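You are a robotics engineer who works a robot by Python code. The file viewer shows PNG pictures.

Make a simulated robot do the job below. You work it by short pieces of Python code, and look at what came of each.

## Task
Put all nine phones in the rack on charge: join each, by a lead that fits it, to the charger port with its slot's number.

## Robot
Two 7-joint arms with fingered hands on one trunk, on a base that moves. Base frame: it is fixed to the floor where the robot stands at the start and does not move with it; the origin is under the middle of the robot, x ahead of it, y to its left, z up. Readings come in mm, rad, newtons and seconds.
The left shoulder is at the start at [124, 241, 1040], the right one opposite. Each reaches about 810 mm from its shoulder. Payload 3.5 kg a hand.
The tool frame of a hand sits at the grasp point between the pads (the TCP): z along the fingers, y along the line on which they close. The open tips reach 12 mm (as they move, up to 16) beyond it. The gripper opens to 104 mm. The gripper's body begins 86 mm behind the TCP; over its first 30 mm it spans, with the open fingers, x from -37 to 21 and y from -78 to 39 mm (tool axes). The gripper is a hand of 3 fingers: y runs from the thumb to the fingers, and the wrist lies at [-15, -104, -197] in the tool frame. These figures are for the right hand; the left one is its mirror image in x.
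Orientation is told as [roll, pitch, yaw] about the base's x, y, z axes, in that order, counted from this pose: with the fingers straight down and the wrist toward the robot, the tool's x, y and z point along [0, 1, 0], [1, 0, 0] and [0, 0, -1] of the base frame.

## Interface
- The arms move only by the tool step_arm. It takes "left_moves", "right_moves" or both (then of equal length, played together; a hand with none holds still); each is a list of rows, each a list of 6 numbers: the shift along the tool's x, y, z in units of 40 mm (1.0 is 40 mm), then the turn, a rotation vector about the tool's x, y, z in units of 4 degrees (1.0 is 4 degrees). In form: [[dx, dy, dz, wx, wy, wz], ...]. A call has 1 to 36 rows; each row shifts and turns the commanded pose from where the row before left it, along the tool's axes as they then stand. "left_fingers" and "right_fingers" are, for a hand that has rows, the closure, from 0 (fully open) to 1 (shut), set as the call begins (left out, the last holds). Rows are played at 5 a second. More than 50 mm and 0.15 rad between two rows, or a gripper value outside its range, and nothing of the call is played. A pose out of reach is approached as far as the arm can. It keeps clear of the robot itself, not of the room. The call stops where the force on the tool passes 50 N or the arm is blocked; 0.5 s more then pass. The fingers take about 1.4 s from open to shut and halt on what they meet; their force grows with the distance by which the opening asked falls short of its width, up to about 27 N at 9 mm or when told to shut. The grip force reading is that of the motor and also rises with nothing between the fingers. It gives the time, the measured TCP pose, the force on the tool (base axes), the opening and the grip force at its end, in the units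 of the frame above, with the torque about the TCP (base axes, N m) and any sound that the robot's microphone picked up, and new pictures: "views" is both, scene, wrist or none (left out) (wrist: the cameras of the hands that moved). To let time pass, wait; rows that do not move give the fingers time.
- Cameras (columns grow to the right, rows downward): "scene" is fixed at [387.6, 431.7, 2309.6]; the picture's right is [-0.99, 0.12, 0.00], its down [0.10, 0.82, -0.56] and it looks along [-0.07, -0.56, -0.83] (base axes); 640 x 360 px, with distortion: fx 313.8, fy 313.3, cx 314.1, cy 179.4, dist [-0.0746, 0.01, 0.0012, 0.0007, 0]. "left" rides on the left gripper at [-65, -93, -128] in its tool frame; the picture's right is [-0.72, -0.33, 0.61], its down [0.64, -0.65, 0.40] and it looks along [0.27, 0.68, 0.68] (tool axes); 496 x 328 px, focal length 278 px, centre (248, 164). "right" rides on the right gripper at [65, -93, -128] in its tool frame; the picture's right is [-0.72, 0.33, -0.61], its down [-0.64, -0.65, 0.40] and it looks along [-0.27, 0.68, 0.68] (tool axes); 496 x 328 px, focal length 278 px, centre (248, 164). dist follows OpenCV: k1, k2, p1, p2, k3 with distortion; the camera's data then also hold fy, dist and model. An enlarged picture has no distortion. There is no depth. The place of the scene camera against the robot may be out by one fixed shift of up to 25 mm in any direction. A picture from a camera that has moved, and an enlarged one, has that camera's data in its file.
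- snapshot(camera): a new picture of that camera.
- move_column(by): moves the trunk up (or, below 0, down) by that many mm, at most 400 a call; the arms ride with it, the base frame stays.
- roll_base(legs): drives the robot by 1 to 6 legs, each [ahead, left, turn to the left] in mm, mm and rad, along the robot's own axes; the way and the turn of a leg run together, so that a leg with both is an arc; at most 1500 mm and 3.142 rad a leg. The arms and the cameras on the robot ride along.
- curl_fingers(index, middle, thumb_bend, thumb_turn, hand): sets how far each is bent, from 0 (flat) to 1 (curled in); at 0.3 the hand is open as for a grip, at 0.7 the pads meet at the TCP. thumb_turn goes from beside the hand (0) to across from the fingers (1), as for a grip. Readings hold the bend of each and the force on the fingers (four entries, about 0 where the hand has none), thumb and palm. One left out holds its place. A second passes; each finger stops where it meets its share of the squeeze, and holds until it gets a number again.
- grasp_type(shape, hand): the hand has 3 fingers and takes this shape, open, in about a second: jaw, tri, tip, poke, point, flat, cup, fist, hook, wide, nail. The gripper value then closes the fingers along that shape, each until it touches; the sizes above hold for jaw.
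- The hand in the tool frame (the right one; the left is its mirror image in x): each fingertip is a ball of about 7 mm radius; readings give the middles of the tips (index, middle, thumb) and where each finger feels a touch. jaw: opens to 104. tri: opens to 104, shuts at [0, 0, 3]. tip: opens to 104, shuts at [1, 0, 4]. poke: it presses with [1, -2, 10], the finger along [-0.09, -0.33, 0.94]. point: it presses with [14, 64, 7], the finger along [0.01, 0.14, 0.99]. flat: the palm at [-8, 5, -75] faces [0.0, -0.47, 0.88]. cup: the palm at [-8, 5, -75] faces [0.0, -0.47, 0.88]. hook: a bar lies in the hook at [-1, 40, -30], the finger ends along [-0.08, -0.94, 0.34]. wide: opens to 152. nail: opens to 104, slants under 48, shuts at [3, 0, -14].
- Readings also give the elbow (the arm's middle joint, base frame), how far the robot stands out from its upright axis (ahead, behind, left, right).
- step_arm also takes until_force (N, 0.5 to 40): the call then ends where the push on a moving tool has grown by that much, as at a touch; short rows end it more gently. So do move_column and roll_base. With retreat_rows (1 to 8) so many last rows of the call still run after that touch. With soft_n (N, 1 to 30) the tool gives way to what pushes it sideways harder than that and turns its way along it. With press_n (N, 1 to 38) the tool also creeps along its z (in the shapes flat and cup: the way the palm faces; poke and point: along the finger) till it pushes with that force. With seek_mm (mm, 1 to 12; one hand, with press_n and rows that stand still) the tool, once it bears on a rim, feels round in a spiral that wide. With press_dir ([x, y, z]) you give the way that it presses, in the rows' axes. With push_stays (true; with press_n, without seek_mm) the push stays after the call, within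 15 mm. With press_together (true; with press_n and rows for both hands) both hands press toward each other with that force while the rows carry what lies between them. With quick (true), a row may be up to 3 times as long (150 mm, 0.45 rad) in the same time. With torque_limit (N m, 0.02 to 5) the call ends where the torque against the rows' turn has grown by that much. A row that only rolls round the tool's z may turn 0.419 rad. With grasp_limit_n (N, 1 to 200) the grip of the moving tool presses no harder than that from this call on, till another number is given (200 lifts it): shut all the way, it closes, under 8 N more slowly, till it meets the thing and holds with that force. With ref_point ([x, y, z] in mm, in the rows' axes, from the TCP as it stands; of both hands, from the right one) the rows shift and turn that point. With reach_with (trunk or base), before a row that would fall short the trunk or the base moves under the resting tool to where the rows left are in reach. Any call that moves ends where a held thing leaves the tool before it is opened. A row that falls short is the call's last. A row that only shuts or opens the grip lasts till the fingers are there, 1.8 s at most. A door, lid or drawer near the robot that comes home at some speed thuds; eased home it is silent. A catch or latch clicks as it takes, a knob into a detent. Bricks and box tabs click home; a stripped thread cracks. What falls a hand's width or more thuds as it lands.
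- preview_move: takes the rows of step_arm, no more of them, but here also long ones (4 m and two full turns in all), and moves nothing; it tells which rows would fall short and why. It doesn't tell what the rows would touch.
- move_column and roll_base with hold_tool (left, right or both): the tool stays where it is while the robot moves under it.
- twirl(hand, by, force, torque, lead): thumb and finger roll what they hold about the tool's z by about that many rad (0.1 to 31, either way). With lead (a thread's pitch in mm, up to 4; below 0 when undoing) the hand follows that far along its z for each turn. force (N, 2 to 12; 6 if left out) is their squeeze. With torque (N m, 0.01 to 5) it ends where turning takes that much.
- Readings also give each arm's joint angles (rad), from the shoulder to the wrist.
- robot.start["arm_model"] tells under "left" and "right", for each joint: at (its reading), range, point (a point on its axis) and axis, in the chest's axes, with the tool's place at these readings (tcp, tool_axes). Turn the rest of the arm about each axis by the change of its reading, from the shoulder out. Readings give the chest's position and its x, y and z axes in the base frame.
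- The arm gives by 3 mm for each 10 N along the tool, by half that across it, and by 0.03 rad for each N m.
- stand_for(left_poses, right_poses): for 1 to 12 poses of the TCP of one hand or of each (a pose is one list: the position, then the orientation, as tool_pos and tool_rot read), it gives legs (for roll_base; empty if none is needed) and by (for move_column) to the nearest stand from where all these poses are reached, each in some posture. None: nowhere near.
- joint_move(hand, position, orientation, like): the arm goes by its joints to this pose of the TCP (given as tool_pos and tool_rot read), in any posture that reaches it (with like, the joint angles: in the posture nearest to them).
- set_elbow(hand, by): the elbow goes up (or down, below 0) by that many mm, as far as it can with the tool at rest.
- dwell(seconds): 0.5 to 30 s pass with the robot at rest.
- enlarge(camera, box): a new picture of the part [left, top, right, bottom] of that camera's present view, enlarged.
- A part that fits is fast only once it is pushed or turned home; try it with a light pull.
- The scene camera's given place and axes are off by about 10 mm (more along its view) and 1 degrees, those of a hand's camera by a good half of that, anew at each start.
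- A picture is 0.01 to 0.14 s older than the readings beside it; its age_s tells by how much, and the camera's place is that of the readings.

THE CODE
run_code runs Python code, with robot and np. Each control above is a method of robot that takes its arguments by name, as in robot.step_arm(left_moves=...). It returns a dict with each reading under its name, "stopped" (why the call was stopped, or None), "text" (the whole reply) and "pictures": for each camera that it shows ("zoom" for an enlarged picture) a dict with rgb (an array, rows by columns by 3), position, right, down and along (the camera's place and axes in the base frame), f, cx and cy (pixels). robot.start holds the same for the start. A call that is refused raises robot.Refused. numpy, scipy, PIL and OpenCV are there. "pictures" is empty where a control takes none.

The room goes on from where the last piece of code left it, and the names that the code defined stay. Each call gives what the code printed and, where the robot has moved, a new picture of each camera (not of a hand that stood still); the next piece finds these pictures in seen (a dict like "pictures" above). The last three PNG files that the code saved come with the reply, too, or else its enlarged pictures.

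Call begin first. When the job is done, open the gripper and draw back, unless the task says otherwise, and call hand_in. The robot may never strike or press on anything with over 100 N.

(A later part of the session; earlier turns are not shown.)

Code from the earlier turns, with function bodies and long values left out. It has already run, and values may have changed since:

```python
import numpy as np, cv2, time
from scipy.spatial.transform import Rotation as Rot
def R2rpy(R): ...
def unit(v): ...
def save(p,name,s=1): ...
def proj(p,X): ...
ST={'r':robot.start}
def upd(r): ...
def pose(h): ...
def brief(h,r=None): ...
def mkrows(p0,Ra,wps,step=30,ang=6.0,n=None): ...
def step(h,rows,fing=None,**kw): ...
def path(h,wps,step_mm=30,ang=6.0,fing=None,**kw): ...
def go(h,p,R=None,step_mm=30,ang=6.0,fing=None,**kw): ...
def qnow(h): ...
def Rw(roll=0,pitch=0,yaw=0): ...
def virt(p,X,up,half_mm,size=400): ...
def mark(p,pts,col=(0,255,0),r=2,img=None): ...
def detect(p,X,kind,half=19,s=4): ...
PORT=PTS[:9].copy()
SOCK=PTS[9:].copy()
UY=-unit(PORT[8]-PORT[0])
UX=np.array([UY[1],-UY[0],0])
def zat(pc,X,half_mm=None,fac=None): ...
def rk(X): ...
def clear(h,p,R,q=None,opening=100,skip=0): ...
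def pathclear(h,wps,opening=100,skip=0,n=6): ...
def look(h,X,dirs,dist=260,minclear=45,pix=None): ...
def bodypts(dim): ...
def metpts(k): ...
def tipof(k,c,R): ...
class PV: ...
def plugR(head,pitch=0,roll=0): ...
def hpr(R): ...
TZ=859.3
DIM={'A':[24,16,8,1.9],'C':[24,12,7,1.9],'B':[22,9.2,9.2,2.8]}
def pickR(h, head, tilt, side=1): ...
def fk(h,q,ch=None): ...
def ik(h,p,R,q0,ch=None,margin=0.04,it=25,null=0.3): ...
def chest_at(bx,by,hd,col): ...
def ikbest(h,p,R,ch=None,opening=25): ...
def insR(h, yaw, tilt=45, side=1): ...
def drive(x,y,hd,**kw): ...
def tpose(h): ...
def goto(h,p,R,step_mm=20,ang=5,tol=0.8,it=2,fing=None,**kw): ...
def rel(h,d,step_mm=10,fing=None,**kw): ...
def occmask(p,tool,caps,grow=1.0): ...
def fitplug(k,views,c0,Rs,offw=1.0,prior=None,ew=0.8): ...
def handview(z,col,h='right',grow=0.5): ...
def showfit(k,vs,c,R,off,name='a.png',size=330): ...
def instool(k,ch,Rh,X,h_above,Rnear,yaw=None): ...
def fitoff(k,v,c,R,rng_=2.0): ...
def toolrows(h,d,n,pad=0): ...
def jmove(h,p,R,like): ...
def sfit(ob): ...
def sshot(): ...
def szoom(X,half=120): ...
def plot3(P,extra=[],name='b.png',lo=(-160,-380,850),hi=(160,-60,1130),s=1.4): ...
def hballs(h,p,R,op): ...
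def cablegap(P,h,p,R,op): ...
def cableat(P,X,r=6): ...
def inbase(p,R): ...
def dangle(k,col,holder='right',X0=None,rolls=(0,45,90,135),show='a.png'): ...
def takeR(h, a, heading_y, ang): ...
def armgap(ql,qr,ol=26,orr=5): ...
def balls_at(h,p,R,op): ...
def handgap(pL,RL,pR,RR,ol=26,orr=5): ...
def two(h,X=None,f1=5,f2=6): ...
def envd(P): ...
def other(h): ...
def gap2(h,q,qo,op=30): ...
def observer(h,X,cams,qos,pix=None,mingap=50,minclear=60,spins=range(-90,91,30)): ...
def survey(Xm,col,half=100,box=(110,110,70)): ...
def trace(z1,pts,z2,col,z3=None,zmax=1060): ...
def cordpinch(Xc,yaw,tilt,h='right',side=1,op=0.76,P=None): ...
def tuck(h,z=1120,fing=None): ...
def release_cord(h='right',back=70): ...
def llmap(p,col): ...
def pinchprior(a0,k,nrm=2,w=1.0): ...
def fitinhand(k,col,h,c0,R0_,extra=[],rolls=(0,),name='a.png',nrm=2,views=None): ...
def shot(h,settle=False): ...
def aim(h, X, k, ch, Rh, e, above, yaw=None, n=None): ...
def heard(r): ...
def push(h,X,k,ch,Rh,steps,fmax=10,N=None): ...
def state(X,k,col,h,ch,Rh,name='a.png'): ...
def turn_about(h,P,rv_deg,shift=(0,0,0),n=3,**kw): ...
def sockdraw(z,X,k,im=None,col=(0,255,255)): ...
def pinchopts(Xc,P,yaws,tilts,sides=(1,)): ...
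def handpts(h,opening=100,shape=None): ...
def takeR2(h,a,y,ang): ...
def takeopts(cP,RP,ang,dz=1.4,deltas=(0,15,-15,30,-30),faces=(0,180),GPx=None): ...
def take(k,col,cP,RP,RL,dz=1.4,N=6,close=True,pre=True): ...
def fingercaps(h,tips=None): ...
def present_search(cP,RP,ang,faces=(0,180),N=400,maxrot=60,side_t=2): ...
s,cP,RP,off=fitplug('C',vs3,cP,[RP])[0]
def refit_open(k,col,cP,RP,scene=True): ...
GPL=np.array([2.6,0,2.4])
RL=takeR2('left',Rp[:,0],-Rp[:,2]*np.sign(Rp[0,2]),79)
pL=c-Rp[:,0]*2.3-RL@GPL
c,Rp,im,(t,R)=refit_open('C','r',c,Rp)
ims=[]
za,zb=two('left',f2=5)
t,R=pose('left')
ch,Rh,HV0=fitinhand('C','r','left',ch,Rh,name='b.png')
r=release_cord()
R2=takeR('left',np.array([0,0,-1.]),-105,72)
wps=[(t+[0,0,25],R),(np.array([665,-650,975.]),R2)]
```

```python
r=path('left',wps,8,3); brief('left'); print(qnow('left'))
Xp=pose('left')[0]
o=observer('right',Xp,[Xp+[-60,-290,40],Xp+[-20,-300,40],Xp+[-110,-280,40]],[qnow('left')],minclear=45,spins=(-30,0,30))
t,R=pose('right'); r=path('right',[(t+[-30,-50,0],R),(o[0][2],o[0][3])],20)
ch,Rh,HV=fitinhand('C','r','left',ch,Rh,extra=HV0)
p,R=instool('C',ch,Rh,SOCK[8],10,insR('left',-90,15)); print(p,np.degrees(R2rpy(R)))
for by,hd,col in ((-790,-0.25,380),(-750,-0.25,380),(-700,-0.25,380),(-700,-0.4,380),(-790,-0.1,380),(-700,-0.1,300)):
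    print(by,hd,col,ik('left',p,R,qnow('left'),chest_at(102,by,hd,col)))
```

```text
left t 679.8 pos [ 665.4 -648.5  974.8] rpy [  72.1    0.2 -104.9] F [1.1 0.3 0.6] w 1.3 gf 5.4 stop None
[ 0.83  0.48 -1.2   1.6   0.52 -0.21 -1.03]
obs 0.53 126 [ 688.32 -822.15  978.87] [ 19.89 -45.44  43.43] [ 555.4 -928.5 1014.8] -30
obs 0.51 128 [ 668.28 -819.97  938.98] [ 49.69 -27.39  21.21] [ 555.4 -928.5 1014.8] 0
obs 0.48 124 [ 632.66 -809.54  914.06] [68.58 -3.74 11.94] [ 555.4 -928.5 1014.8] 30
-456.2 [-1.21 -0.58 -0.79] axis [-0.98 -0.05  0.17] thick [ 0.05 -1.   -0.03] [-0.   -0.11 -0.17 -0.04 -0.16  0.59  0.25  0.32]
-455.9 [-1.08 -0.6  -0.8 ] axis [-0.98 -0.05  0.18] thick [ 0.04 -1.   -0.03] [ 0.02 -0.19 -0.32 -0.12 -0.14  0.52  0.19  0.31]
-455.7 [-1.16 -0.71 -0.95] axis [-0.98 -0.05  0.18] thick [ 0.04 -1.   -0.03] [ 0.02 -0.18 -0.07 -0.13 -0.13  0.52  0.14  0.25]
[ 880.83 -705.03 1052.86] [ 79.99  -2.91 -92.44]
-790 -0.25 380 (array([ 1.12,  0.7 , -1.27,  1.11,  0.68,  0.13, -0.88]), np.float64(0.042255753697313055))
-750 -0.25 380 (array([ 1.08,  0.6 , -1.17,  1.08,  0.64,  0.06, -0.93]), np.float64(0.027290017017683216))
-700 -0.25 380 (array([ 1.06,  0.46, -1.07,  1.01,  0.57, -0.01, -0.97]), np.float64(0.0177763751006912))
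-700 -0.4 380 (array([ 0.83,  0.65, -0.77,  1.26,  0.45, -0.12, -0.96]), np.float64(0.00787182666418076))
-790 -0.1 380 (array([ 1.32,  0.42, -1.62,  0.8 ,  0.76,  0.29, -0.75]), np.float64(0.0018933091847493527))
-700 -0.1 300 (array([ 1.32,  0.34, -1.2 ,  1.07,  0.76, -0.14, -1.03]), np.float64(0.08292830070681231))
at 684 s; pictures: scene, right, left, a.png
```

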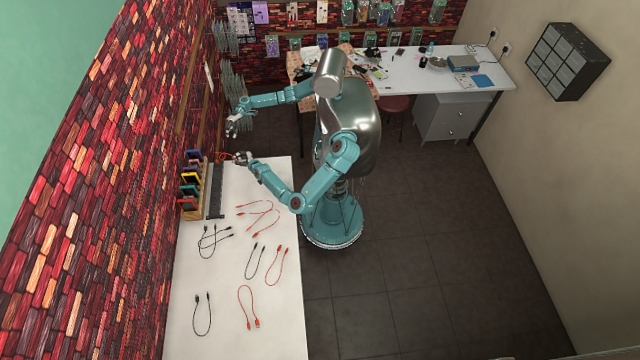

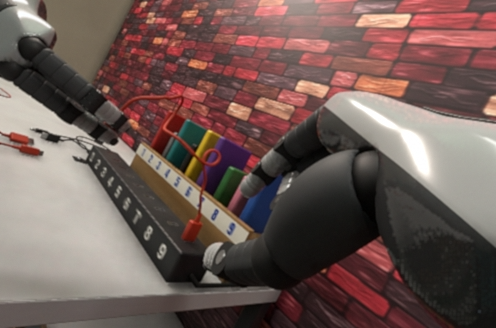

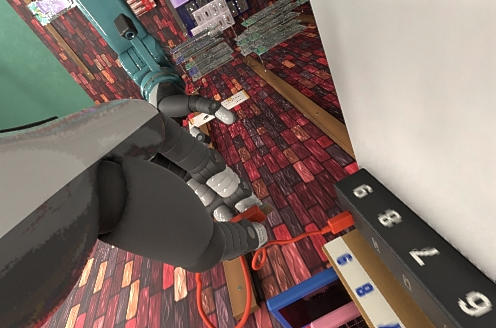

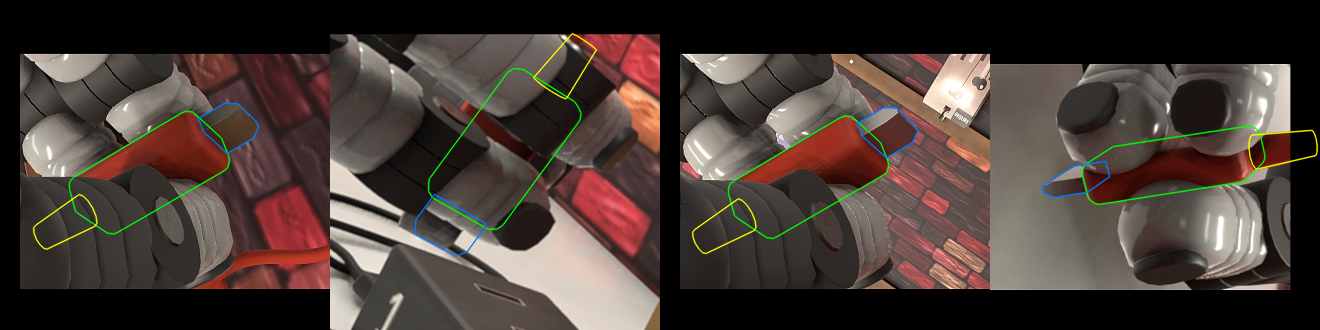

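```python
for by,hd,col in ((-630,0,260),(-700,0,260),(-760,0,260),(-700,-0.15,260),(-700,0,200),(-760,-0.1,200),(-630,-0.2,260)):
    ch_=chest_at(102,by,hd,col); q,e=ik('left',p,R,qnow('left'),ch_); q0,e0=ik('left',*pose('left'),qnow('left'),ch_)
    print(by,hd,col,q,round(e,1),'elbow z',round(fk('left',q,ch_)[2][3][2]),'| now',q0,round(e0,1),round(fk('left',q0,ch_)[2][3][2]))
```

```text
-630 0 260 [ 1.48 -0.01 -1.25  0.78  0.87 -0.16 -1.13] 0.1 elbow z 1096 | now [ 0.98  0.52 -1.05  1.95  0.56 -0.59 -0.95] 0.0 986
-700 0 260 [ 1.49  0.22 -1.32  1.    0.96 -0.15 -1.11] 0.0 elbow z 1097 | now [ 1.04  0.78 -1.12  2.02  0.71 -0.42 -0.97] 0.0 1024
-760 0 260 [ 1.6   0.39 -1.55  1.09  1.13 -0.02 -1.08] 0.1 elbow z 1124 | now [ 1.18  0.99 -1.29  2.03  0.91 -0.22 -1.06] 0.0 1071
-700 -0.15 260 [ 1.3   0.45 -1.04  1.28  0.69 -0.32 -1.02] 0.0 elbow z 1058 | now [ 0.82  0.97 -0.91  2.16  0.61 -0.44 -0.87] 0.1 1024
-700 0 200 [ 1.53  0.26 -1.09  1.21  0.83 -0.4  -1.1 ] 0.1 elbow z 1034 | now [ 1.16  0.8  -1.01  2.17  0.77 -0.61 -0.91] 0.0 978
-760 -0.1 200 [ 1.49  0.6  -1.08  1.44  0.9  -0.39 -1.07] 0.1 elbow z 1033 | now [ 1.09  1.21 -0.97  2.27  0.94 -0.38 -0.96] 0.1 1030
-630 -0.2 260 [ 1.25  0.3  -0.91  1.22  0.5  -0.41 -0.99] 0.0 elbow z 1041 | now [ 0.77  0.75 -0.83  2.16  0.46 -0.65 -0.85] 0.0 980
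at 684 s; pictures: none, as the robot has not moved
```

```python
tuck('right'); r=upd(robot.move_column(by=-110,hold_tool='left')); print(r['stopped'],r['trunk travel left (down, up)']); drive(102,-640,-0.2,hold_tool='left'); brief('left'); brief('right')
wps=[(np.array([700,-665,1075.]),R),(p+[-60,5,55],R),(p+[0,0,50],R)]
e,cl,qL=pathclear('left',wps+[(p+[0,0,-10],R)],10); print(e,cl,qL)
X=SOCK[8]
o=observer('right',X,[X+[-320,-250,85],X+[-300,-220,80],X+[-340,-300,95]],[qL],minclear=55,spins=(0,30,60))
r=go('right',o[0][2],o[0][3])
r=path('left',wps,12,3); brief('left')
def locate(X,k,cams=('left','right'),scene=True):
    A=np.diag([0.02,0.02,5.0]); b=A@X; ims=[]
    for h in cams+(('scene',) if scene else ()):
        z=zat(shot(h),X,fac=6) if h!='scene' else zat(sshot(),X,fac=8); Y,sc=detect(z,X,k,half=13)
        print(h,None if Y is None else np.round(rk(Y)-rk(X),2),round(float(sc),2)); im=sockdraw(z,X,k); uv=proj(z,X).astype(int); u0=np.clip(uv[0]-100,0,im.shape[1]-200); v0=np.clip(uv[1]-100,0,im.shape[0]-200); ims.append(im[v0:v0+200,u0:u0+200])
        if Y is not None and sc>0.68:
            d=unit(Y-z['position']); M=np.eye(3)-np.outer(d,d); A+=M; b+=M@Y
    Xn=np.linalg.solve(A,b); print('socket moved',np.round(rk(Xn)-rk(X),2)); return Xn,np.hstack(ims)
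Xn,im=locate(SOCK[8],'C'); save(im,'a.png',1.5)
```

```text
None [-268.0, 486.0]
base [101.3, -639.9, -0.202] None
left t 692.9 pos [ 665.9 -651.2  974. ] rpy [  71.7   -0.1 -105. ] F [ 0.1  0.2 -0.4] w 1.4 gf 6.2 stop None
right t 692.9 pos [  416.2 -1050.2  1010.8] rpy [ 25.1 -15.1   3.2] F [ 0.6 -0.4  0.2] w 36.6 gf 0.0 stop None
0.007074708080002162 6.390280416540259 [ 1.19  0.33 -0.88  1.24  0.51 -0.38 -1.03]
obs 0.52 227 [ 673.25 -953.93 1018.65] [ 55.5  -14.47 -10.3 ] [  539.86 -1004.46  1118.28] 30
obs 0.51 220 [ 643.15 -924.71 1003.2 ] [ 72.13   9.8  -17.29] [  539.86 -1004.46  1118.28] 60
obs 0.48 178 [ 669.77 -883.48  993.6 ] [ 71.04   8.02 -20.45] [ 559.86 -954.46 1108.28] 60
left t 700.9 pos [ 879.1 -704.9 1104. ] rpy [ 80.1  -2.9 -92.2] F [-0.3  0.6 -0.1] w 1.4 gf 5.8 stop None
left [-2.54  0.91  0.  ] 0.91
right [3.09 1.61 0.  ] 0.84
scene [-0.43 -0.05  0.  ] 0.87
socket moved [-0.01 -0.64 -0.01]
at 701 s; pictures: scene, right, left, a.png
```

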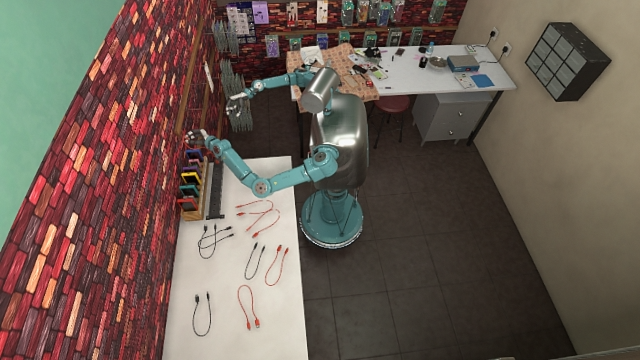

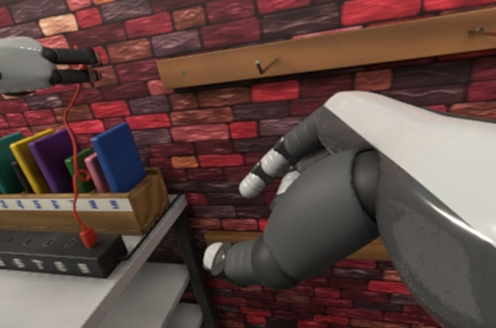

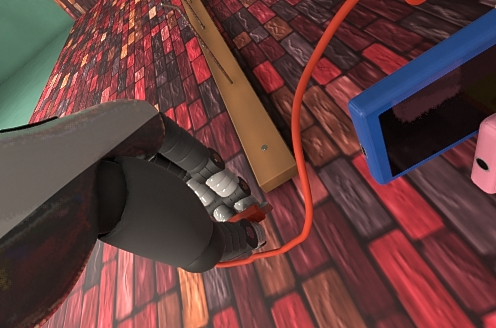

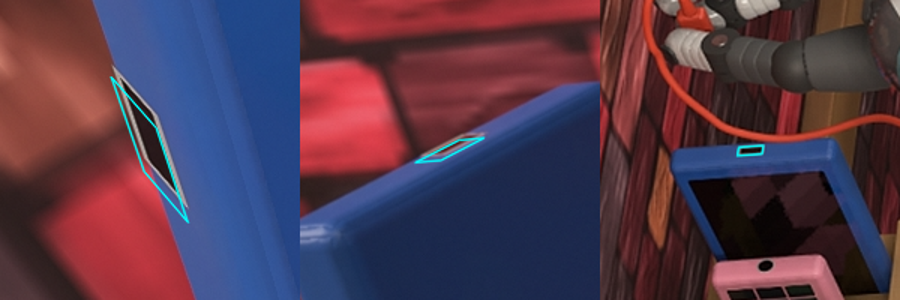

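```python
def align(X,k,ch,Rh,col,h='right',show=True,name='a.png'):
    pr=shot(h); t,R=pr['tool']; tipT=tipof(k,ch,Rh); tip=t+R@tipT; M=(tip+X)/2+[0,0,4]
    zs=[zat(pr,M,fac=4.5)]; zl=zat(shot(other(h)),M,fac=6); zl['tool']=pr['tool']; zs.append(zl)
    A=np.eye(3)*0.3; b=A@(X-tip); ims=[]; info=[]
    for i,z in enumerate(zs):
        v=handview(z,col,h); o=fitoff(k,v,ch,Rh,1.2 if i==0 else 2.0)
        d=unit(X-z['position']); Y,sc=detect(z,X,k,half=16) if d[2]<-0.07 else (None,0)
        im=sockdraw(z,X,k,v.draw(k,ch,Rh,o)); info.append((np.round(o,2).tolist(),round(float(sc),2)))
        tp=tip+z['right']*o[0]+z['down']*o[1]
        if Y is not None and sc>0.6 and np.linalg.norm(np.cross(Y-X,d))<3.5:
            im=mark(z,[Y],(255,0,255),2,im); d=unit(Y-z['position']); Mx=np.eye(3)-np.outer(d,d); A+=Mx; b+=Mx@(Y-tp)
        elif i==0:
            Mx=0.3*(np.eye(3)-np.outer(d,d)); A+=Mx; b+=Mx@(X-tp)
        uv=proj(z,M); s=z['f']/np.linalg.norm(M-z['position']); sc_=7.5/s
        ims.append(cv2.warpAffine(im,np.array([[sc_,0,200-sc_*uv[0]],[0,sc_,165-sc_*uv[1]]]),(400,330),flags=cv2.INTER_CUBIC))
    e=np.linalg.solve(A,b)
    if show: save(np.hstack(ims),name)
    print('to socket: seen',np.round([e@UX,e@UY,e[2]],2),'readings',np.round(rk(X)-rk(tip),2),info)
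    return e,zs
r=goto('left',p+[0,0,-2],R,8,it=1); brief('left')
ch,Rh,HV=fitinhand('C','r','left',ch,Rh,name='b.png',extra=HV0[1:])
e,zs=align(SOCK[8],'C',ch,Rh,'r',h='left')
```

```text
left t 703.2 pos [ 880.3 -703.3 1050.1] rpy [ 79.6  -2.8 -92.2] F [-1.2 -0.3  0. ] w 1.4 gf 6.1 stop None
-318.7 [-0.98 -0.21 -1.14] axis [-0.98 -0.05  0.19] thick [ 0.04 -1.   -0.04] [-0.06 -0.26 -0.31 -0.28  0.03  0.79]
-318.6 [-1.03 -0.29 -1.27] axis [-0.98 -0.05  0.19] thick [ 0.04 -1.   -0.04] [-0.05 -0.24 -0.25 -0.3  -0.05  0.76]
-315.8 [-1.27 -0.53 -1.39] axis [-0.99 -0.06  0.15] thick [ 0.05 -1.   -0.05] [-0.06 -0.19 -0.12 -0.18  0.03  0.48]
to socket: seen [ 0.96 -1.64 -8.31] readings [ 0.19 -1.18 -8.45] [([-0.08, -0.31], 0.0), ([-0.35, -0.37], 0.84)]
at 703 s; pictures: scene, left, b.png, a.png
```

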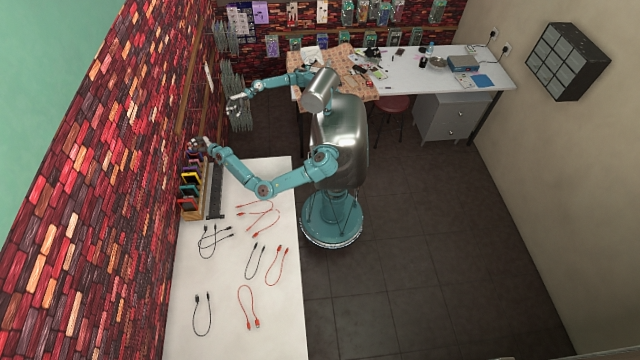

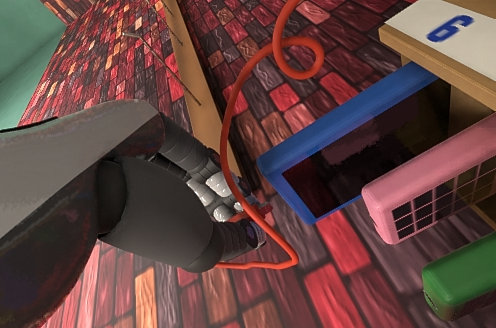

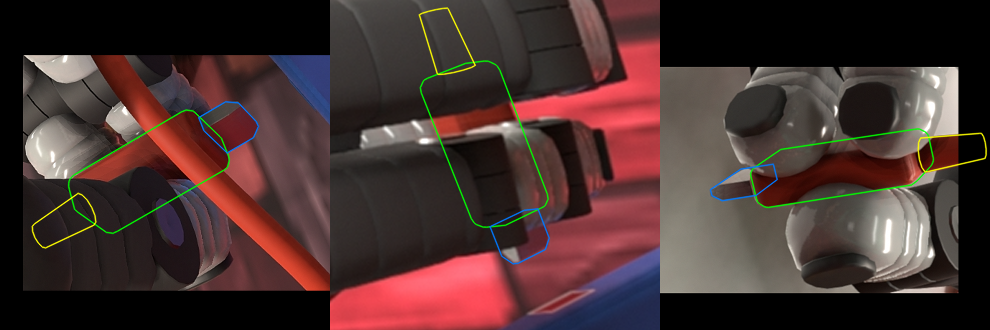

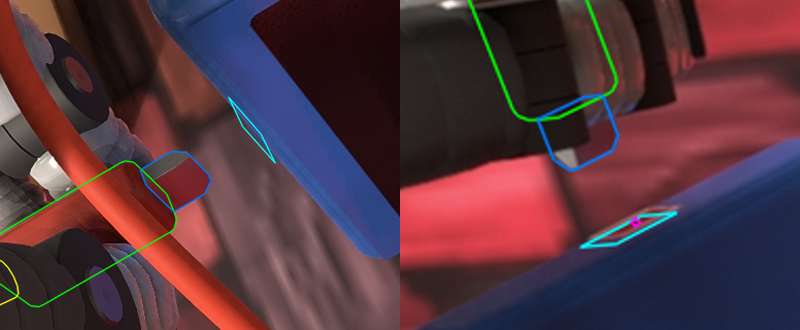

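```python
def enter(X,k,ch,Rh,col,h,e,tol=0.45,depth=3.5):
    r,ang=aim(h,X,k,ch,Rh,e,2.5)
    for i in range(4):
        e,zs=align(X,k,ch,Rh,col,h=h)
        if np.abs(e[:2]).max()<tol or i==3: break
        r=step(h,toolrows(h,[e[0]*0.8,e[1]*0.8,(e[2]+2.0)*0.7],1,1))
    if np.abs(e[:2]).max()>1.0: return False
    r=step(h,toolrows(h,[e[0]*0.7,e[1]*0.7,e[2]+0.3],2)+toolrows(h,[0,0,-depth],3,2)); t,R=pose(h)
    print('tip',np.round(rk(t+R@tipof(k,ch,Rh))-rk(X),1),'F',r[h+'_wrist_force'],r[h+'_finger forces'],r[h+'_fingertips'],heard(r))
    za,zb=two(h,X=X+[0,0,8],f1=5,f2=8); save(np.hstack([za['rgb'],zb['rgb']]),'b.png'); return True
ok=enter(SOCK[8],'C',ch,Rh,'r','left',e)
```

```text
to socket: seen [ 0.61  1.46 -1.06] readings [-0.48  1.83 -2.54] [([-0.03, -0.28], 0.0), ([0.19, 1.78], 0.77)]
to socket: seen [-0.2   0.39 -4.05] readings [-1.34  1.26 -4.04] [([0.01, -0.34], 0.0), ([-1.37, -0.49], 0.74)]
tip [ 1.  -0.  -2.9] F [-0.4, -0.3, 3.0] [4.3, 2.2, 0.1, 0.1, 6.1, 0.1] [[-6.0, 7.1, 3.7], [11.0, 7.8, 2.5], [0.1, -10.7, 1.6]] []
at 706 s; pictures: scene, left, a.png, b.png
```

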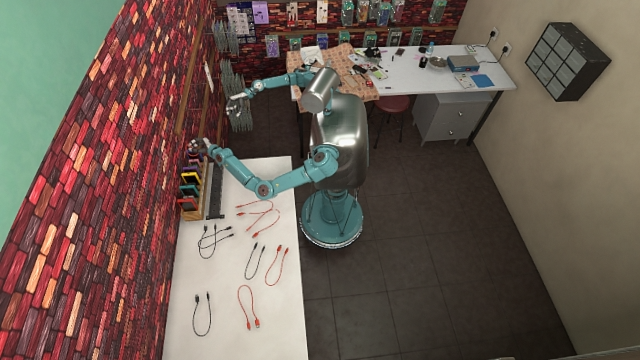

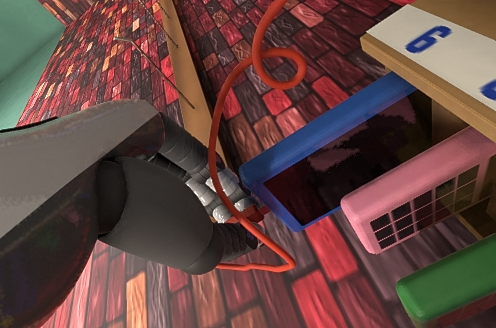

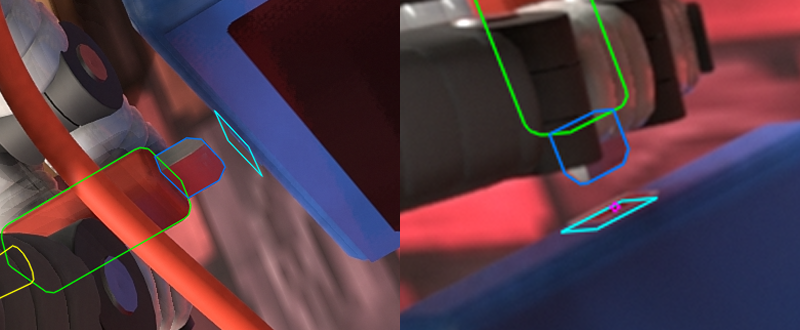

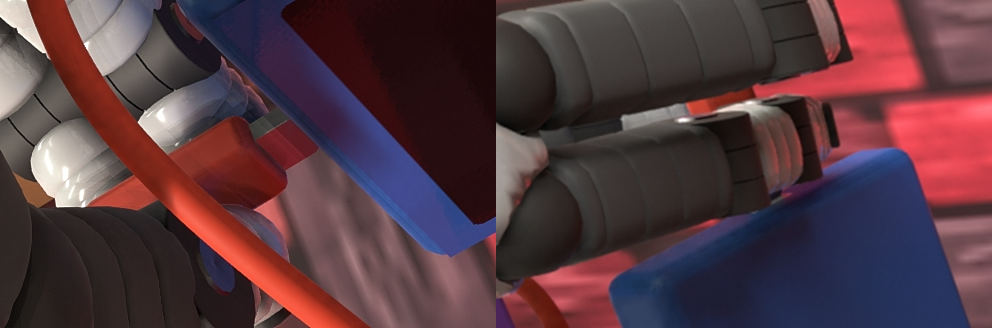

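```python
def inh_shift(k,col,h,ch,Rh):
    pr=shot(h); t,R=pr['tool']; z=zat(pr,t+R@(ch+Rh[:,0]*10),fac=6); v=handview(z,col,h); o=fitoff(k,v,ch,Rh,2.4)
    d=v.R[:,0]*o[0]+v.R[:,1]*o[1]; return d@Rh[:,0],z
ims=[]
for i,dz in enumerate((2,2,2)):
    r=step('left',toolrows('left',[0,0,-dz],2,1),grasp_limit_n=13); t,R=pose('left'); s,z=inh_shift('C','r','left',ch,Rh)
    print('tip',np.round(rk(t+R@tipof('C',ch,Rh))-rk(SOCK[8]),1),'shift',round(s,1),'F',r['left_wrist_force'],r['left_finger forces'],heard(r)); ims.append(z['rgb'])
    if heard(r) or r['left_wrist_force'][2]>9: break
save(np.hstack(ims),'a.png',0.9)
```

```text
tip [ 0.3 -0.1 -2.9] shift -1.5 F [1.3, 0.1, 4.6] [7.6, 4.1, 0.0, 0.0, 11.6, 0.0] []
tip [ 0.2 -0.6 -5.3] shift -1.6 F [1.2, -1.5, 6.9] [8.2, 4.6, 0.1, 0.0, 12.8, 0.0] []
tip [ 1.2 -1.  -5.2] shift -1.7 F [1.0, -0.4, 7.5] [8.7, 5.2, 0.0, 0.1, 13.4, 0.1] []
at 709 s; pictures: scene, a.png
```

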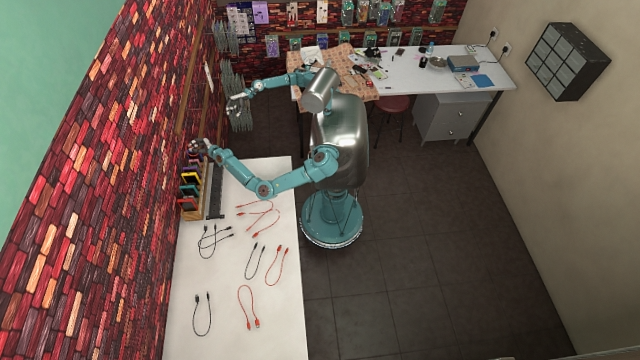

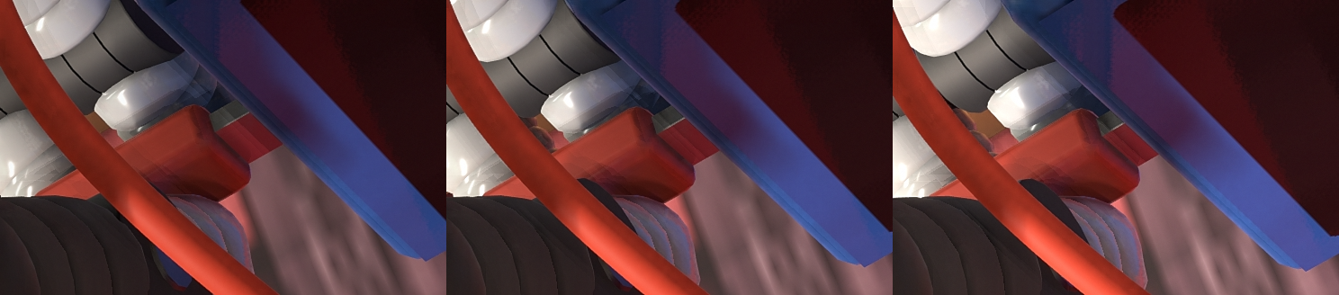

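```python
ims=[]
for i,dz in enumerate((2,2,2,2)):
    r=step('left',toolrows('left',[0,0,-dz],2,1),grasp_limit_n=15); t,R=pose('left'); s,z=inh_shift('C','r','left',ch,Rh)
    print('tip',np.round(rk(t+R@tipof('C',ch,Rh))-rk(SOCK[8]),1),'shift',round(s,1),'F',r['left_wrist_force'],r['left_finger forces'],heard(r)); ims.append(z['rgb'])
    if heard(r) or r['left_wrist_force'][2]>14: break
save(np.hstack(ims),'a.png',0.7)
```

```text
tip [ 1.  -0.7 -5.7] shift -1.9 F [2.2, 0.0, 9.7] [9.1, 5.2, 0.1, 0.0, 13.8, 0.1] []
tip [ 1.3 -1.  -7. ] shift 0.6 F [1.9, -0.9, 11.3] [9.0, 5.4, 0.0, 0.0, 13.7, 0.0] []
tip [-0.1 -0.5 -8.9] shift -2.3 F [2.2, 0.7, 10.9] [10.7, 5.1, 0.1, 0.0, 14.0, 0.0] ['heard: snap']
at 711 s; pictures: scene, left, a.png
```

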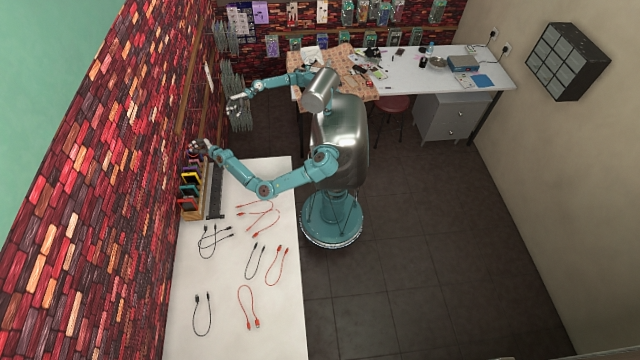

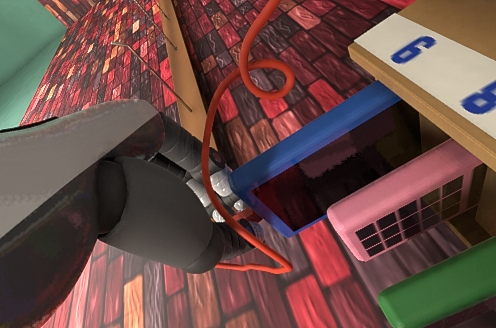

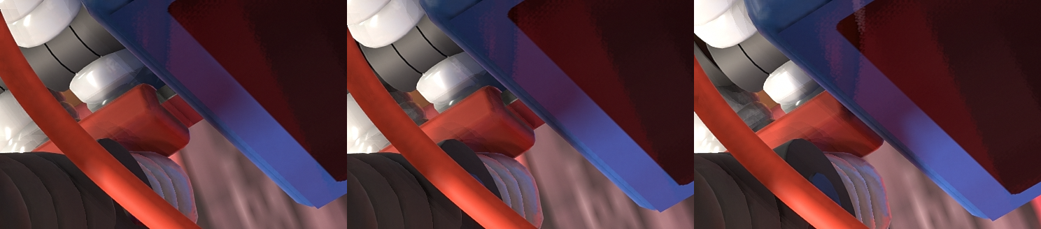

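```python
def unload(h,target=0.5):
    for i in range(6):
        F=np.array(ST['r'][h+'_wrist_force'])
        if F[2]<target+1.0: break
        r=step(h,toolrows(h,[np.clip(0.4*F[0],-1,1),np.clip(0.4*F[1],-1,1),min(6,max(1,(F[2]-target)*0.7))],2,1)); print('unload',r[h+'_wrist_force'])
def letgo(h,op=0.82,back=55,up=8):
    unload(h)
    r=step(h,[[0.0]*6]*4,op); t,R=pose(h); r=go(h,t-R[:,2]*back+[0,0,up],None,7,until_force=4); brief(h); return r
r=letgo('left')
z1=zat(shot('left'),SOCK[8]+[0,0,10],half_mm=60); z2=zat(shot('right'),(SOCK[8]+PORT[8])/2+[0,0,30],half_mm=130); z3=szoom(SOCK[8]+[-50,0,0],100)
save(np.hstack([z1['rgb'],z2['rgb'],z3['rgb'][15:343,90:550]]),'a.png')
```

```text
unload [-1.0, 0.2, 4.9]
unload [-0.7, 0.9, 1.4]
left t 717.0 pos [ 828.7 -702.6 1051.8] rpy [ 79.6  -3.  -92.2] F [ 0.  -0.2  0.1] w 18.8 gf 0.1 stop None
at 717 s; pictures: scene, left, a.png
```

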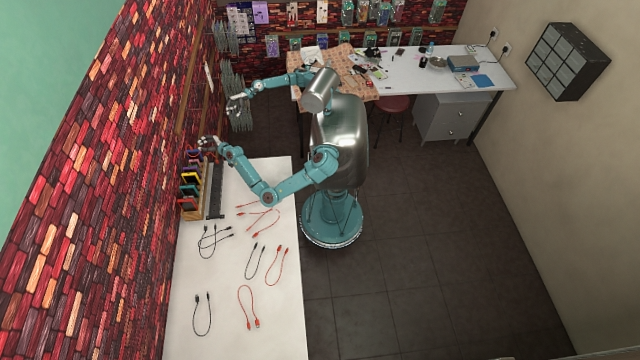

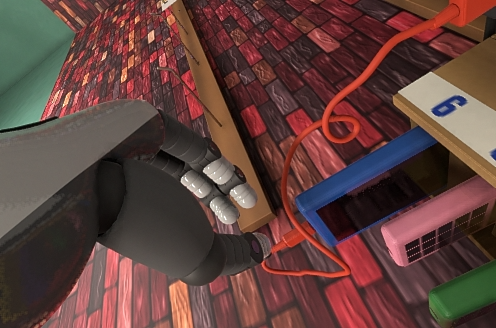

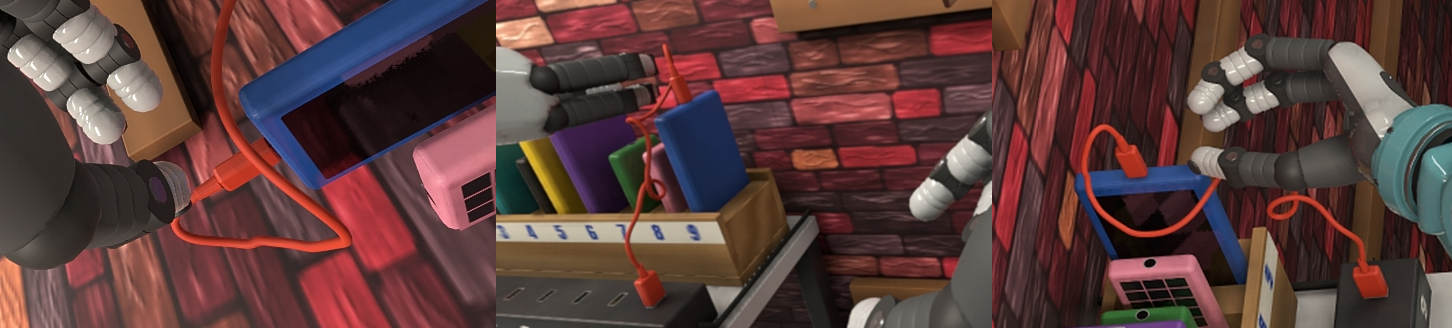

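```python
t,R=pose('left'); r=go('left',t+[-110,40,30],None,20)
tuck('left',1100); tuck('right',1100)
r=upd(robot.move_column(by=380+ST['r']['trunk travel left (down, up)'][0])); drive(102,-480,0.0)
r=upd(robot.grasp_type(shape='tip',hand='left')); r=step('left',[[0.0]*6]*2,0.76)
def tablefit(h,k,col,X,head,rolls=(0,45,90,135),dirs=None,name='a.png'):
    vs=[]
    for d in dirs or ([(-0.25,0.3,1),(-0.25,-0.3,1)],[(-0.9,0.5,0.9),(-0.9,-0.5,0.9),(-1,0,0.9)]):
        pc=look(h,X,d,280,minclear=40)
        if pc is not None: vs.append(PV(zat(pc,X,fac=5),col))
    res=fitplug(k,vs,np.array(X,float),[plugR(head,0,r) for r in rolls],prior=lambda c,R: 0.5*(c[2]-TZ-7)**2/4)
    for s,c,R,off in res[:3]: print(round(s),c,hpr(R),off.ravel())
    s,c,R,off=res[0]; showfit(k,vs,c,R,off,name); return c,R,vs
cA,RA,vs=tablefit('left','A','k',np.array([580.8,-198,867.5]),-114.3,rolls=(90,))
```

```text
base [102.4, -487.1, -0.006] None
-858 [ 578.96 -196.95  870.63] [-115.41    1.13   86.3 ] [-0.14  0.03  0.1  -0.19]
at 738 s; pictures: scene, right, left, a.png
```

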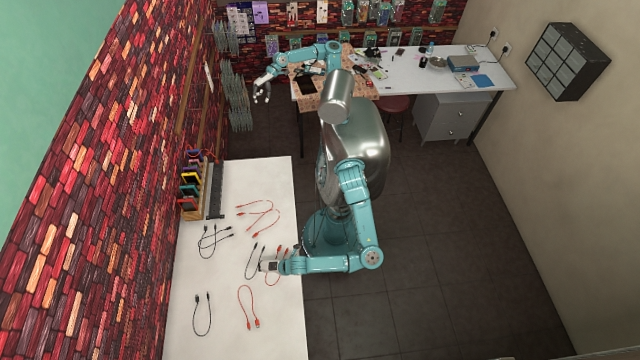

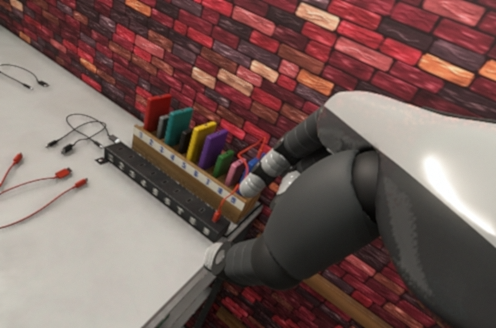

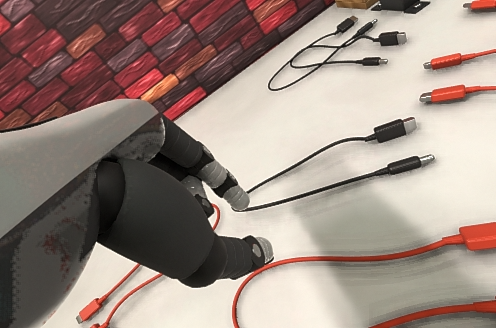

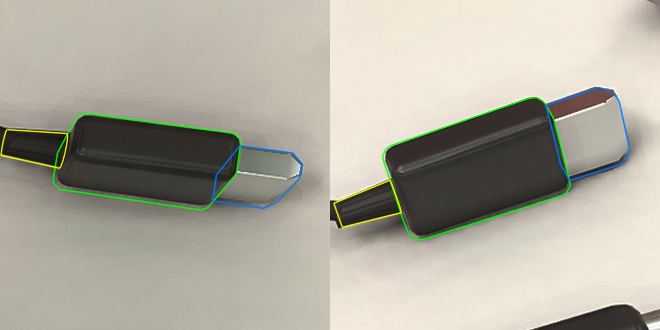

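```python
TZP=860.2
def tableprior(k):
    P=np.vstack([bodypts(DIM[k]),metpts(k)])
    return lambda c,R: 8*((P@R[2]+c[2]).min()-TZP)**2
s,cA,RA,off=fitplug('A',vs,cA,[RA],prior=tableprior('A'))[0]; print(cA,hpr(RA),off.ravel())
def tablepick(h,k,col,c,Rp,tilt,side=1,da=0.0,op=0.78,N=6,lift=30,gp=None,hz=11.0):
    Rg=pickR(h,hpr(Rp)[0],tilt,side); g=c+Rp[:,0]*da; g[2]=TZP+hz; gp=np.array([0,0,3.3]) if gp is None else gp; pg=g-Rg@gp
    t,R=pose(h); wps=[(np.r_[pg[:2],max(t[2],pg[2]+90)],Rg),(pg+[0,0,22],Rg)]
    e,cl,q=pathclear(h,wps+[(pg,Rg)],22,skip=2); print('path',round(e,1),round(cl,1),q,'gap',round(gap2(h,q,qnow(other(h)))))
    if e>2 or cl<1: return None
    r=go(h,*wps[0],25,fing=op); r=goto(h,*wps[1],15,tol=0.7)
    t,R=tpose(h); r=step(h,mkrows(t,R,[(pg,Rg)],4)+[[0.0]*6]*2,until_force=3); t,R=tpose(h); print('err',t-pg,'F',r[h+'_wrist_force'],r['stopped'])
    e=pg-t
    if np.linalg.norm(e[:2])>0.8: r=step(h,toolrows(h,[e[0],e[1],0],1,1))
    if r[h+'_wrist_force'][2]>1.5: r=step(h,toolrows(h,[0,0,0.8],1,1))
    pr=shot(h); z=zat(pr,c,fac=5); ims=[PV(z,col).draw(k,c,Rp)]
    r=step(h,[[0.0]*6]*3,1.0,grasp_limit_n=N); brief(h); print(r[h+'_finger forces'],r[h+'_fingertips'])
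    ims.append(zat(shot(h),c,fac=5)['rgb'])
    r=rel(h,[0,0,lift],5); print(r['stopped'],r[h+'_grip_width'],r[h+'_finger forces'],r[h+'_fingertips'])
    pr=shot(h); t,R=pr['tool']; z=zat(pr,t+R@(Rg.T@(c-pg)),fac=5); ims.append(z['rgb']); save(np.hstack(ims),'a.png',0.9)
    return Rg.T@(c-pg),Rg.T@Rp,z
out=tablepick('left','A','k',cA,RA,33,da=-1)
```

```text
[ 579.58 -197.53  868.96] [-115.29    1.22   85.76] [-0.09  0.28 -0.2  -0.82]
path 0.0 13.2 [ 0.44  0.68 -0.29  1.24  1.52 -1.15 -0.44] gap 621
err [ 1.47 -2.44 -1.62] F [-1.7, 0.2, 0.8] None
left t 746.3 pos [ 579.6 -193.8  872.8] rpy [-33.1   0.1 -25.3] F [-0.1  0.   0.3] w 3.2 gf 6.4 stop None
[5.6, 0.0, 0.0, 0.0, 5.7, 0.0] [[-0.7, 7.9, 4.3], [8.5, -3.5, -53.7], [-0.5, -10.1, 3.1]]
None 3.0 [5.7, 0.0, 0.0, 0.0, 5.8, 0.0] [[-0.7, 7.9, 4.3], [9.0, -1.6, -58.8], [-0.5, -10.1, 3.1]]
at 748 s; pictures: scene, left, a.png
```

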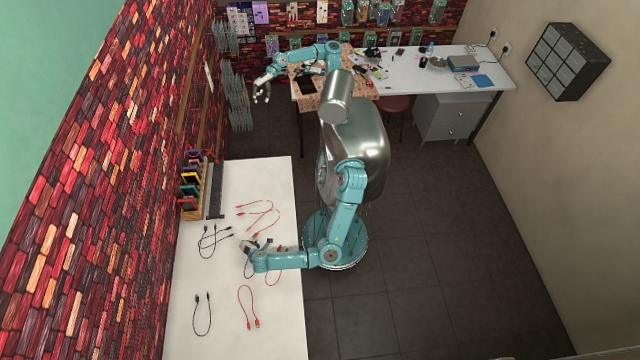

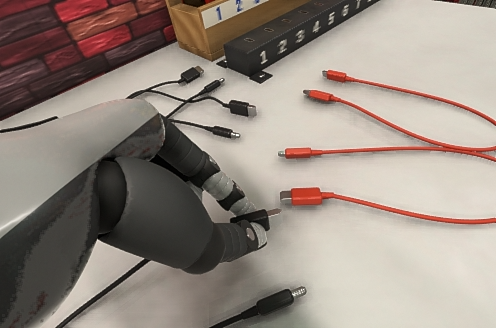

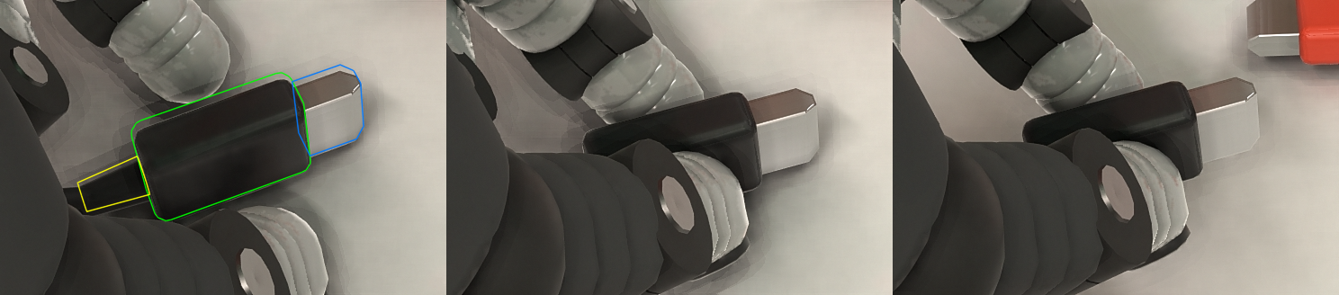

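```python
chA,RhA,zA0=out; HVA=[handview(zA0,'k','left')]
t,R=pose('left'); R2=Rw(-70,0,-40)
wps=[(t+[0,15,90],R),(np.array([575,-150,1130.]),Rw(-50,0,-30)),(np.array([575,-170,1270.]),R2),(np.array([575,-470,1270.]),R2)]
print(pathclear('left',wps,5))
r=path('left',wps[:3],14,4); z1=szoom(np.array([570,-150,1000.]),220)
r=path('left',wps[3:],18,4); brief('left'); r=upd(robot.dwell(seconds=1.5))
z2=szoom(np.array([590,-450,1080.]),220)
save(np.hstack([z1['rgb'],z2['rgb']]),'a.png')
```

```text
(np.float64(0.043680948921241365), np.float64(47.09942811655685), array([ 1.26,  0.51, -0.81,  1.46,  2.08, -1.15,  0.51]))
left t 758.3 pos [ 571.9 -472.5 1271.7] rpy [-70.    0.1 -40. ] F [ 0.4  0.  -0.5] w 2.0 gf 5.6 stop None
at 760 s; pictures: scene, left, a.png
```

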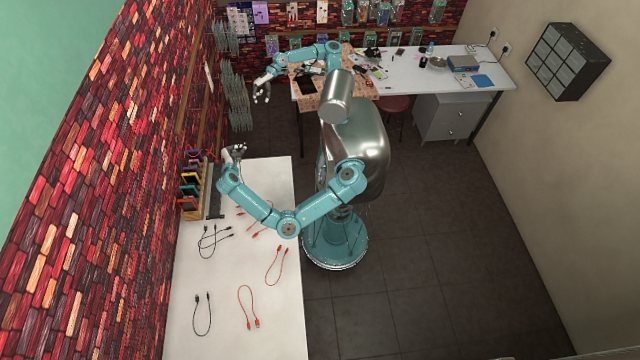

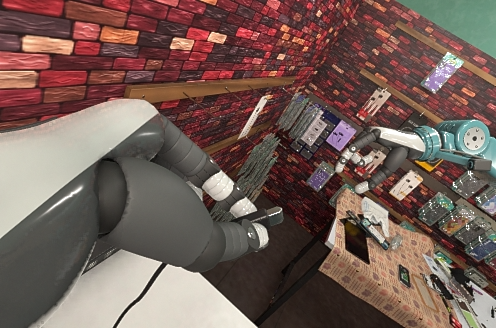

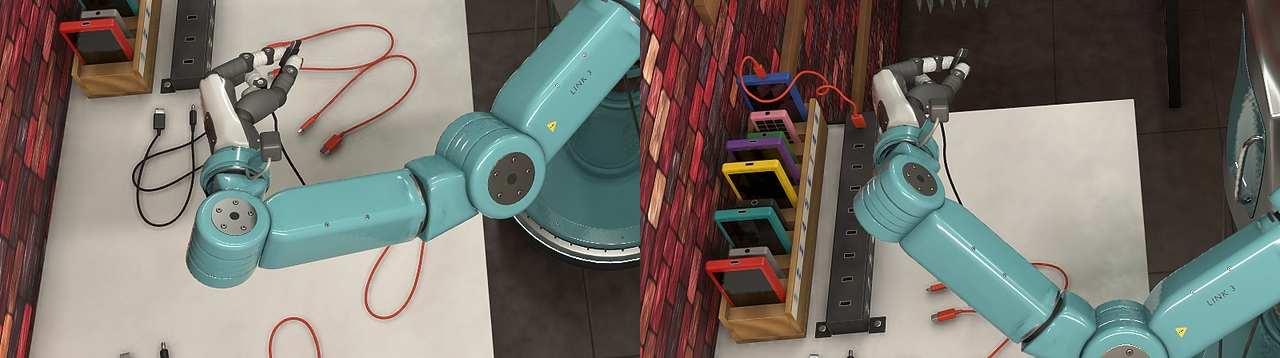

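```python
r=upd(robot.grasp_type(shape='jaw',hand='right')); r=step('right',[[0.0]*6]*2,0.76)
X=np.array([620,-430,1050.])
o=observer('right',X,[X+[-100,-400,120],X+[-170,-380,130]],[qnow('left')],spins=(-30,0,30,60),pix=(120,140))
r=go('right',o[0][2],o[0][3]); pa=shot('right')
save(virt(pa,X,[0,0,1],260,600),'a.png')
```

```text
obs 0.3 272 [ 604.25 -715.49 1069.71] [ 50.37 -16.84  27.84] [ 520. -830. 1170.] 0
obs 0.3 289 [ 567.06 -711.67 1051.46] [67.56  6.38 17.66] [ 520. -830. 1170.] 30
obs 0.29 241 [ 628.49 -711.48 1103.27] [ 25.3  -34.97  47.63] [ 520. -830. 1170.] -30
at 765 s; pictures: scene, right, a.png
```

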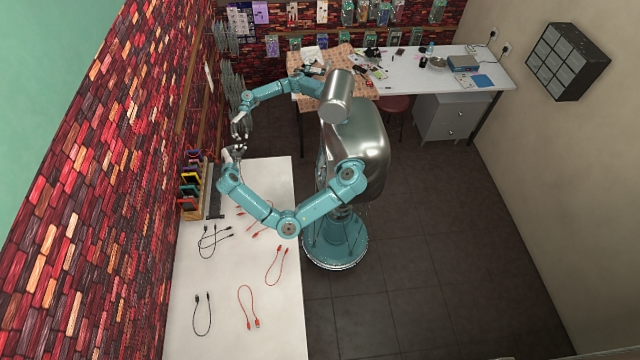

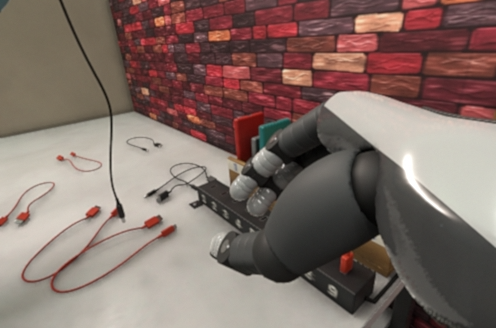

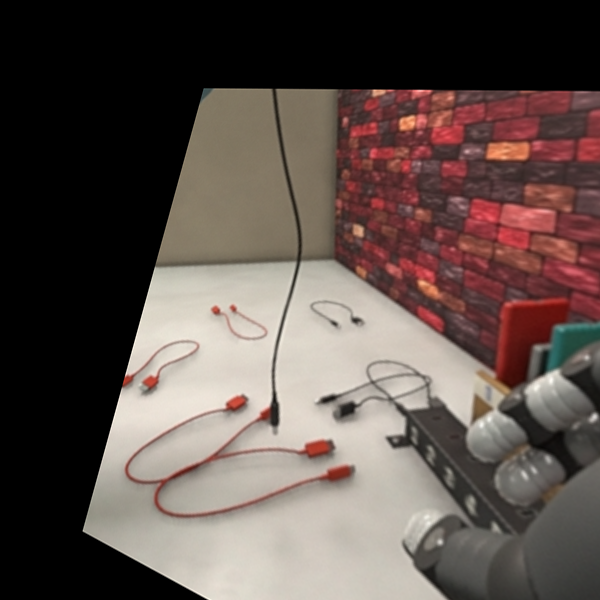

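```python
DN=np.array([0,0,-1.]); GPJ={'right':np.array([-2.35,0,3.5]),'left':np.array([2.35,0,3.5])}
for i in (7,6,3):
    print('phone',i+1)
    for ang in (15,30,40):
        row=[]
        for yaw in (-30,0,20,45,70,90,120):
            R=takeR('right',DN,yaw,ang); p=SOCK[i]+[0,0,14]-R@GPJ['right']; H=handpts('right',8,'jaw'); d=envd(H[:,:3]@R.T+p)-H[:,3]
            row.append(round(np.delete(d,[0,1,7]).min()))
        print(ang,row)
for yaw in (0,30,60,90):
    R=takeR('right',DN,yaw,28); p=SOCK[7]+[0,0,30]
    print(yaw,[[(lambda b:round(b[0],2) if b else None)(ikbest('right',p,R,chest_at(102,SOCK[7][1]+dy,hd,380))) for dy in (100,200,300)] for hd in (0.25,0.5,0.75)])
```

```text
phone 8
15 [6, 15, 18, 11, 3, 0, 0]
30 [10, 13, 14, 12, 2, -3, -4]
40 [9, 11, 12, 10, 2, -6, -8]
phone 7
15 [3, 7, 0, -6, -7, -4, 0]
30 [-4, -2, -7, -9, -8, -6, 2]
40 [-8, -6, -11, -11, -11, -9, 3]
phone 4
15 [3, 7, 0, -6, -7, -4, 0]
30 [-4, -2, -7, -9, -8, -6, -4]
40 [-8, -6, -11, -11, -11, -9, -8]
0 [[None, None, np.float64(0.44)], [np.float64(0.61), np.float64(0.63), np.float64(0.75)], [np.float64(0.48), np.float64(0.6), np.float64(0.89)]]
30 [[np.float64(0.6), np.float64(0.8), np.float64(0.78)], [np.float64(0.84), np.float64(0.9), np.float64(1.05)], [np.float64(0.82), np.float64(1.0), np.float64(0.96)]]
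60 [[np.float64(0.65), np.float64(0.7), np.float64(0.48)], [np.float64(1.16), np.float64(1.15), np.float64(0.98)], [np.float64(1.04), np.float64(1.02), np.float64(0.96)]]
90 [[None, None, None], [np.float64(0.83), np.float64(0.69), None], [np.float64(0.97), np.float64(0.95), np.float64(0.56)]]
at 765 s; pictures: none, as the robot has not moved
```

```python
import inspect, time
print(pose('left'),pose('right'))
```

```text
(array([ 571.7, -471.2, 1272.3]), array([[ 0.22,  0.77, -0.6 ],
       [ 0.26, -0.64, -0.72],
       [-0.94, -0.  , -0.34]])) (array([ 606.8, -716. , 1069.4]), array([[-0.5 ,  0.84, -0.2 ],
       [ 0.46,  0.45,  0.77],
       [ 0.74,  0.29, -0.61]]))
at 765 s; pictures: none, as the robot has not moved
```

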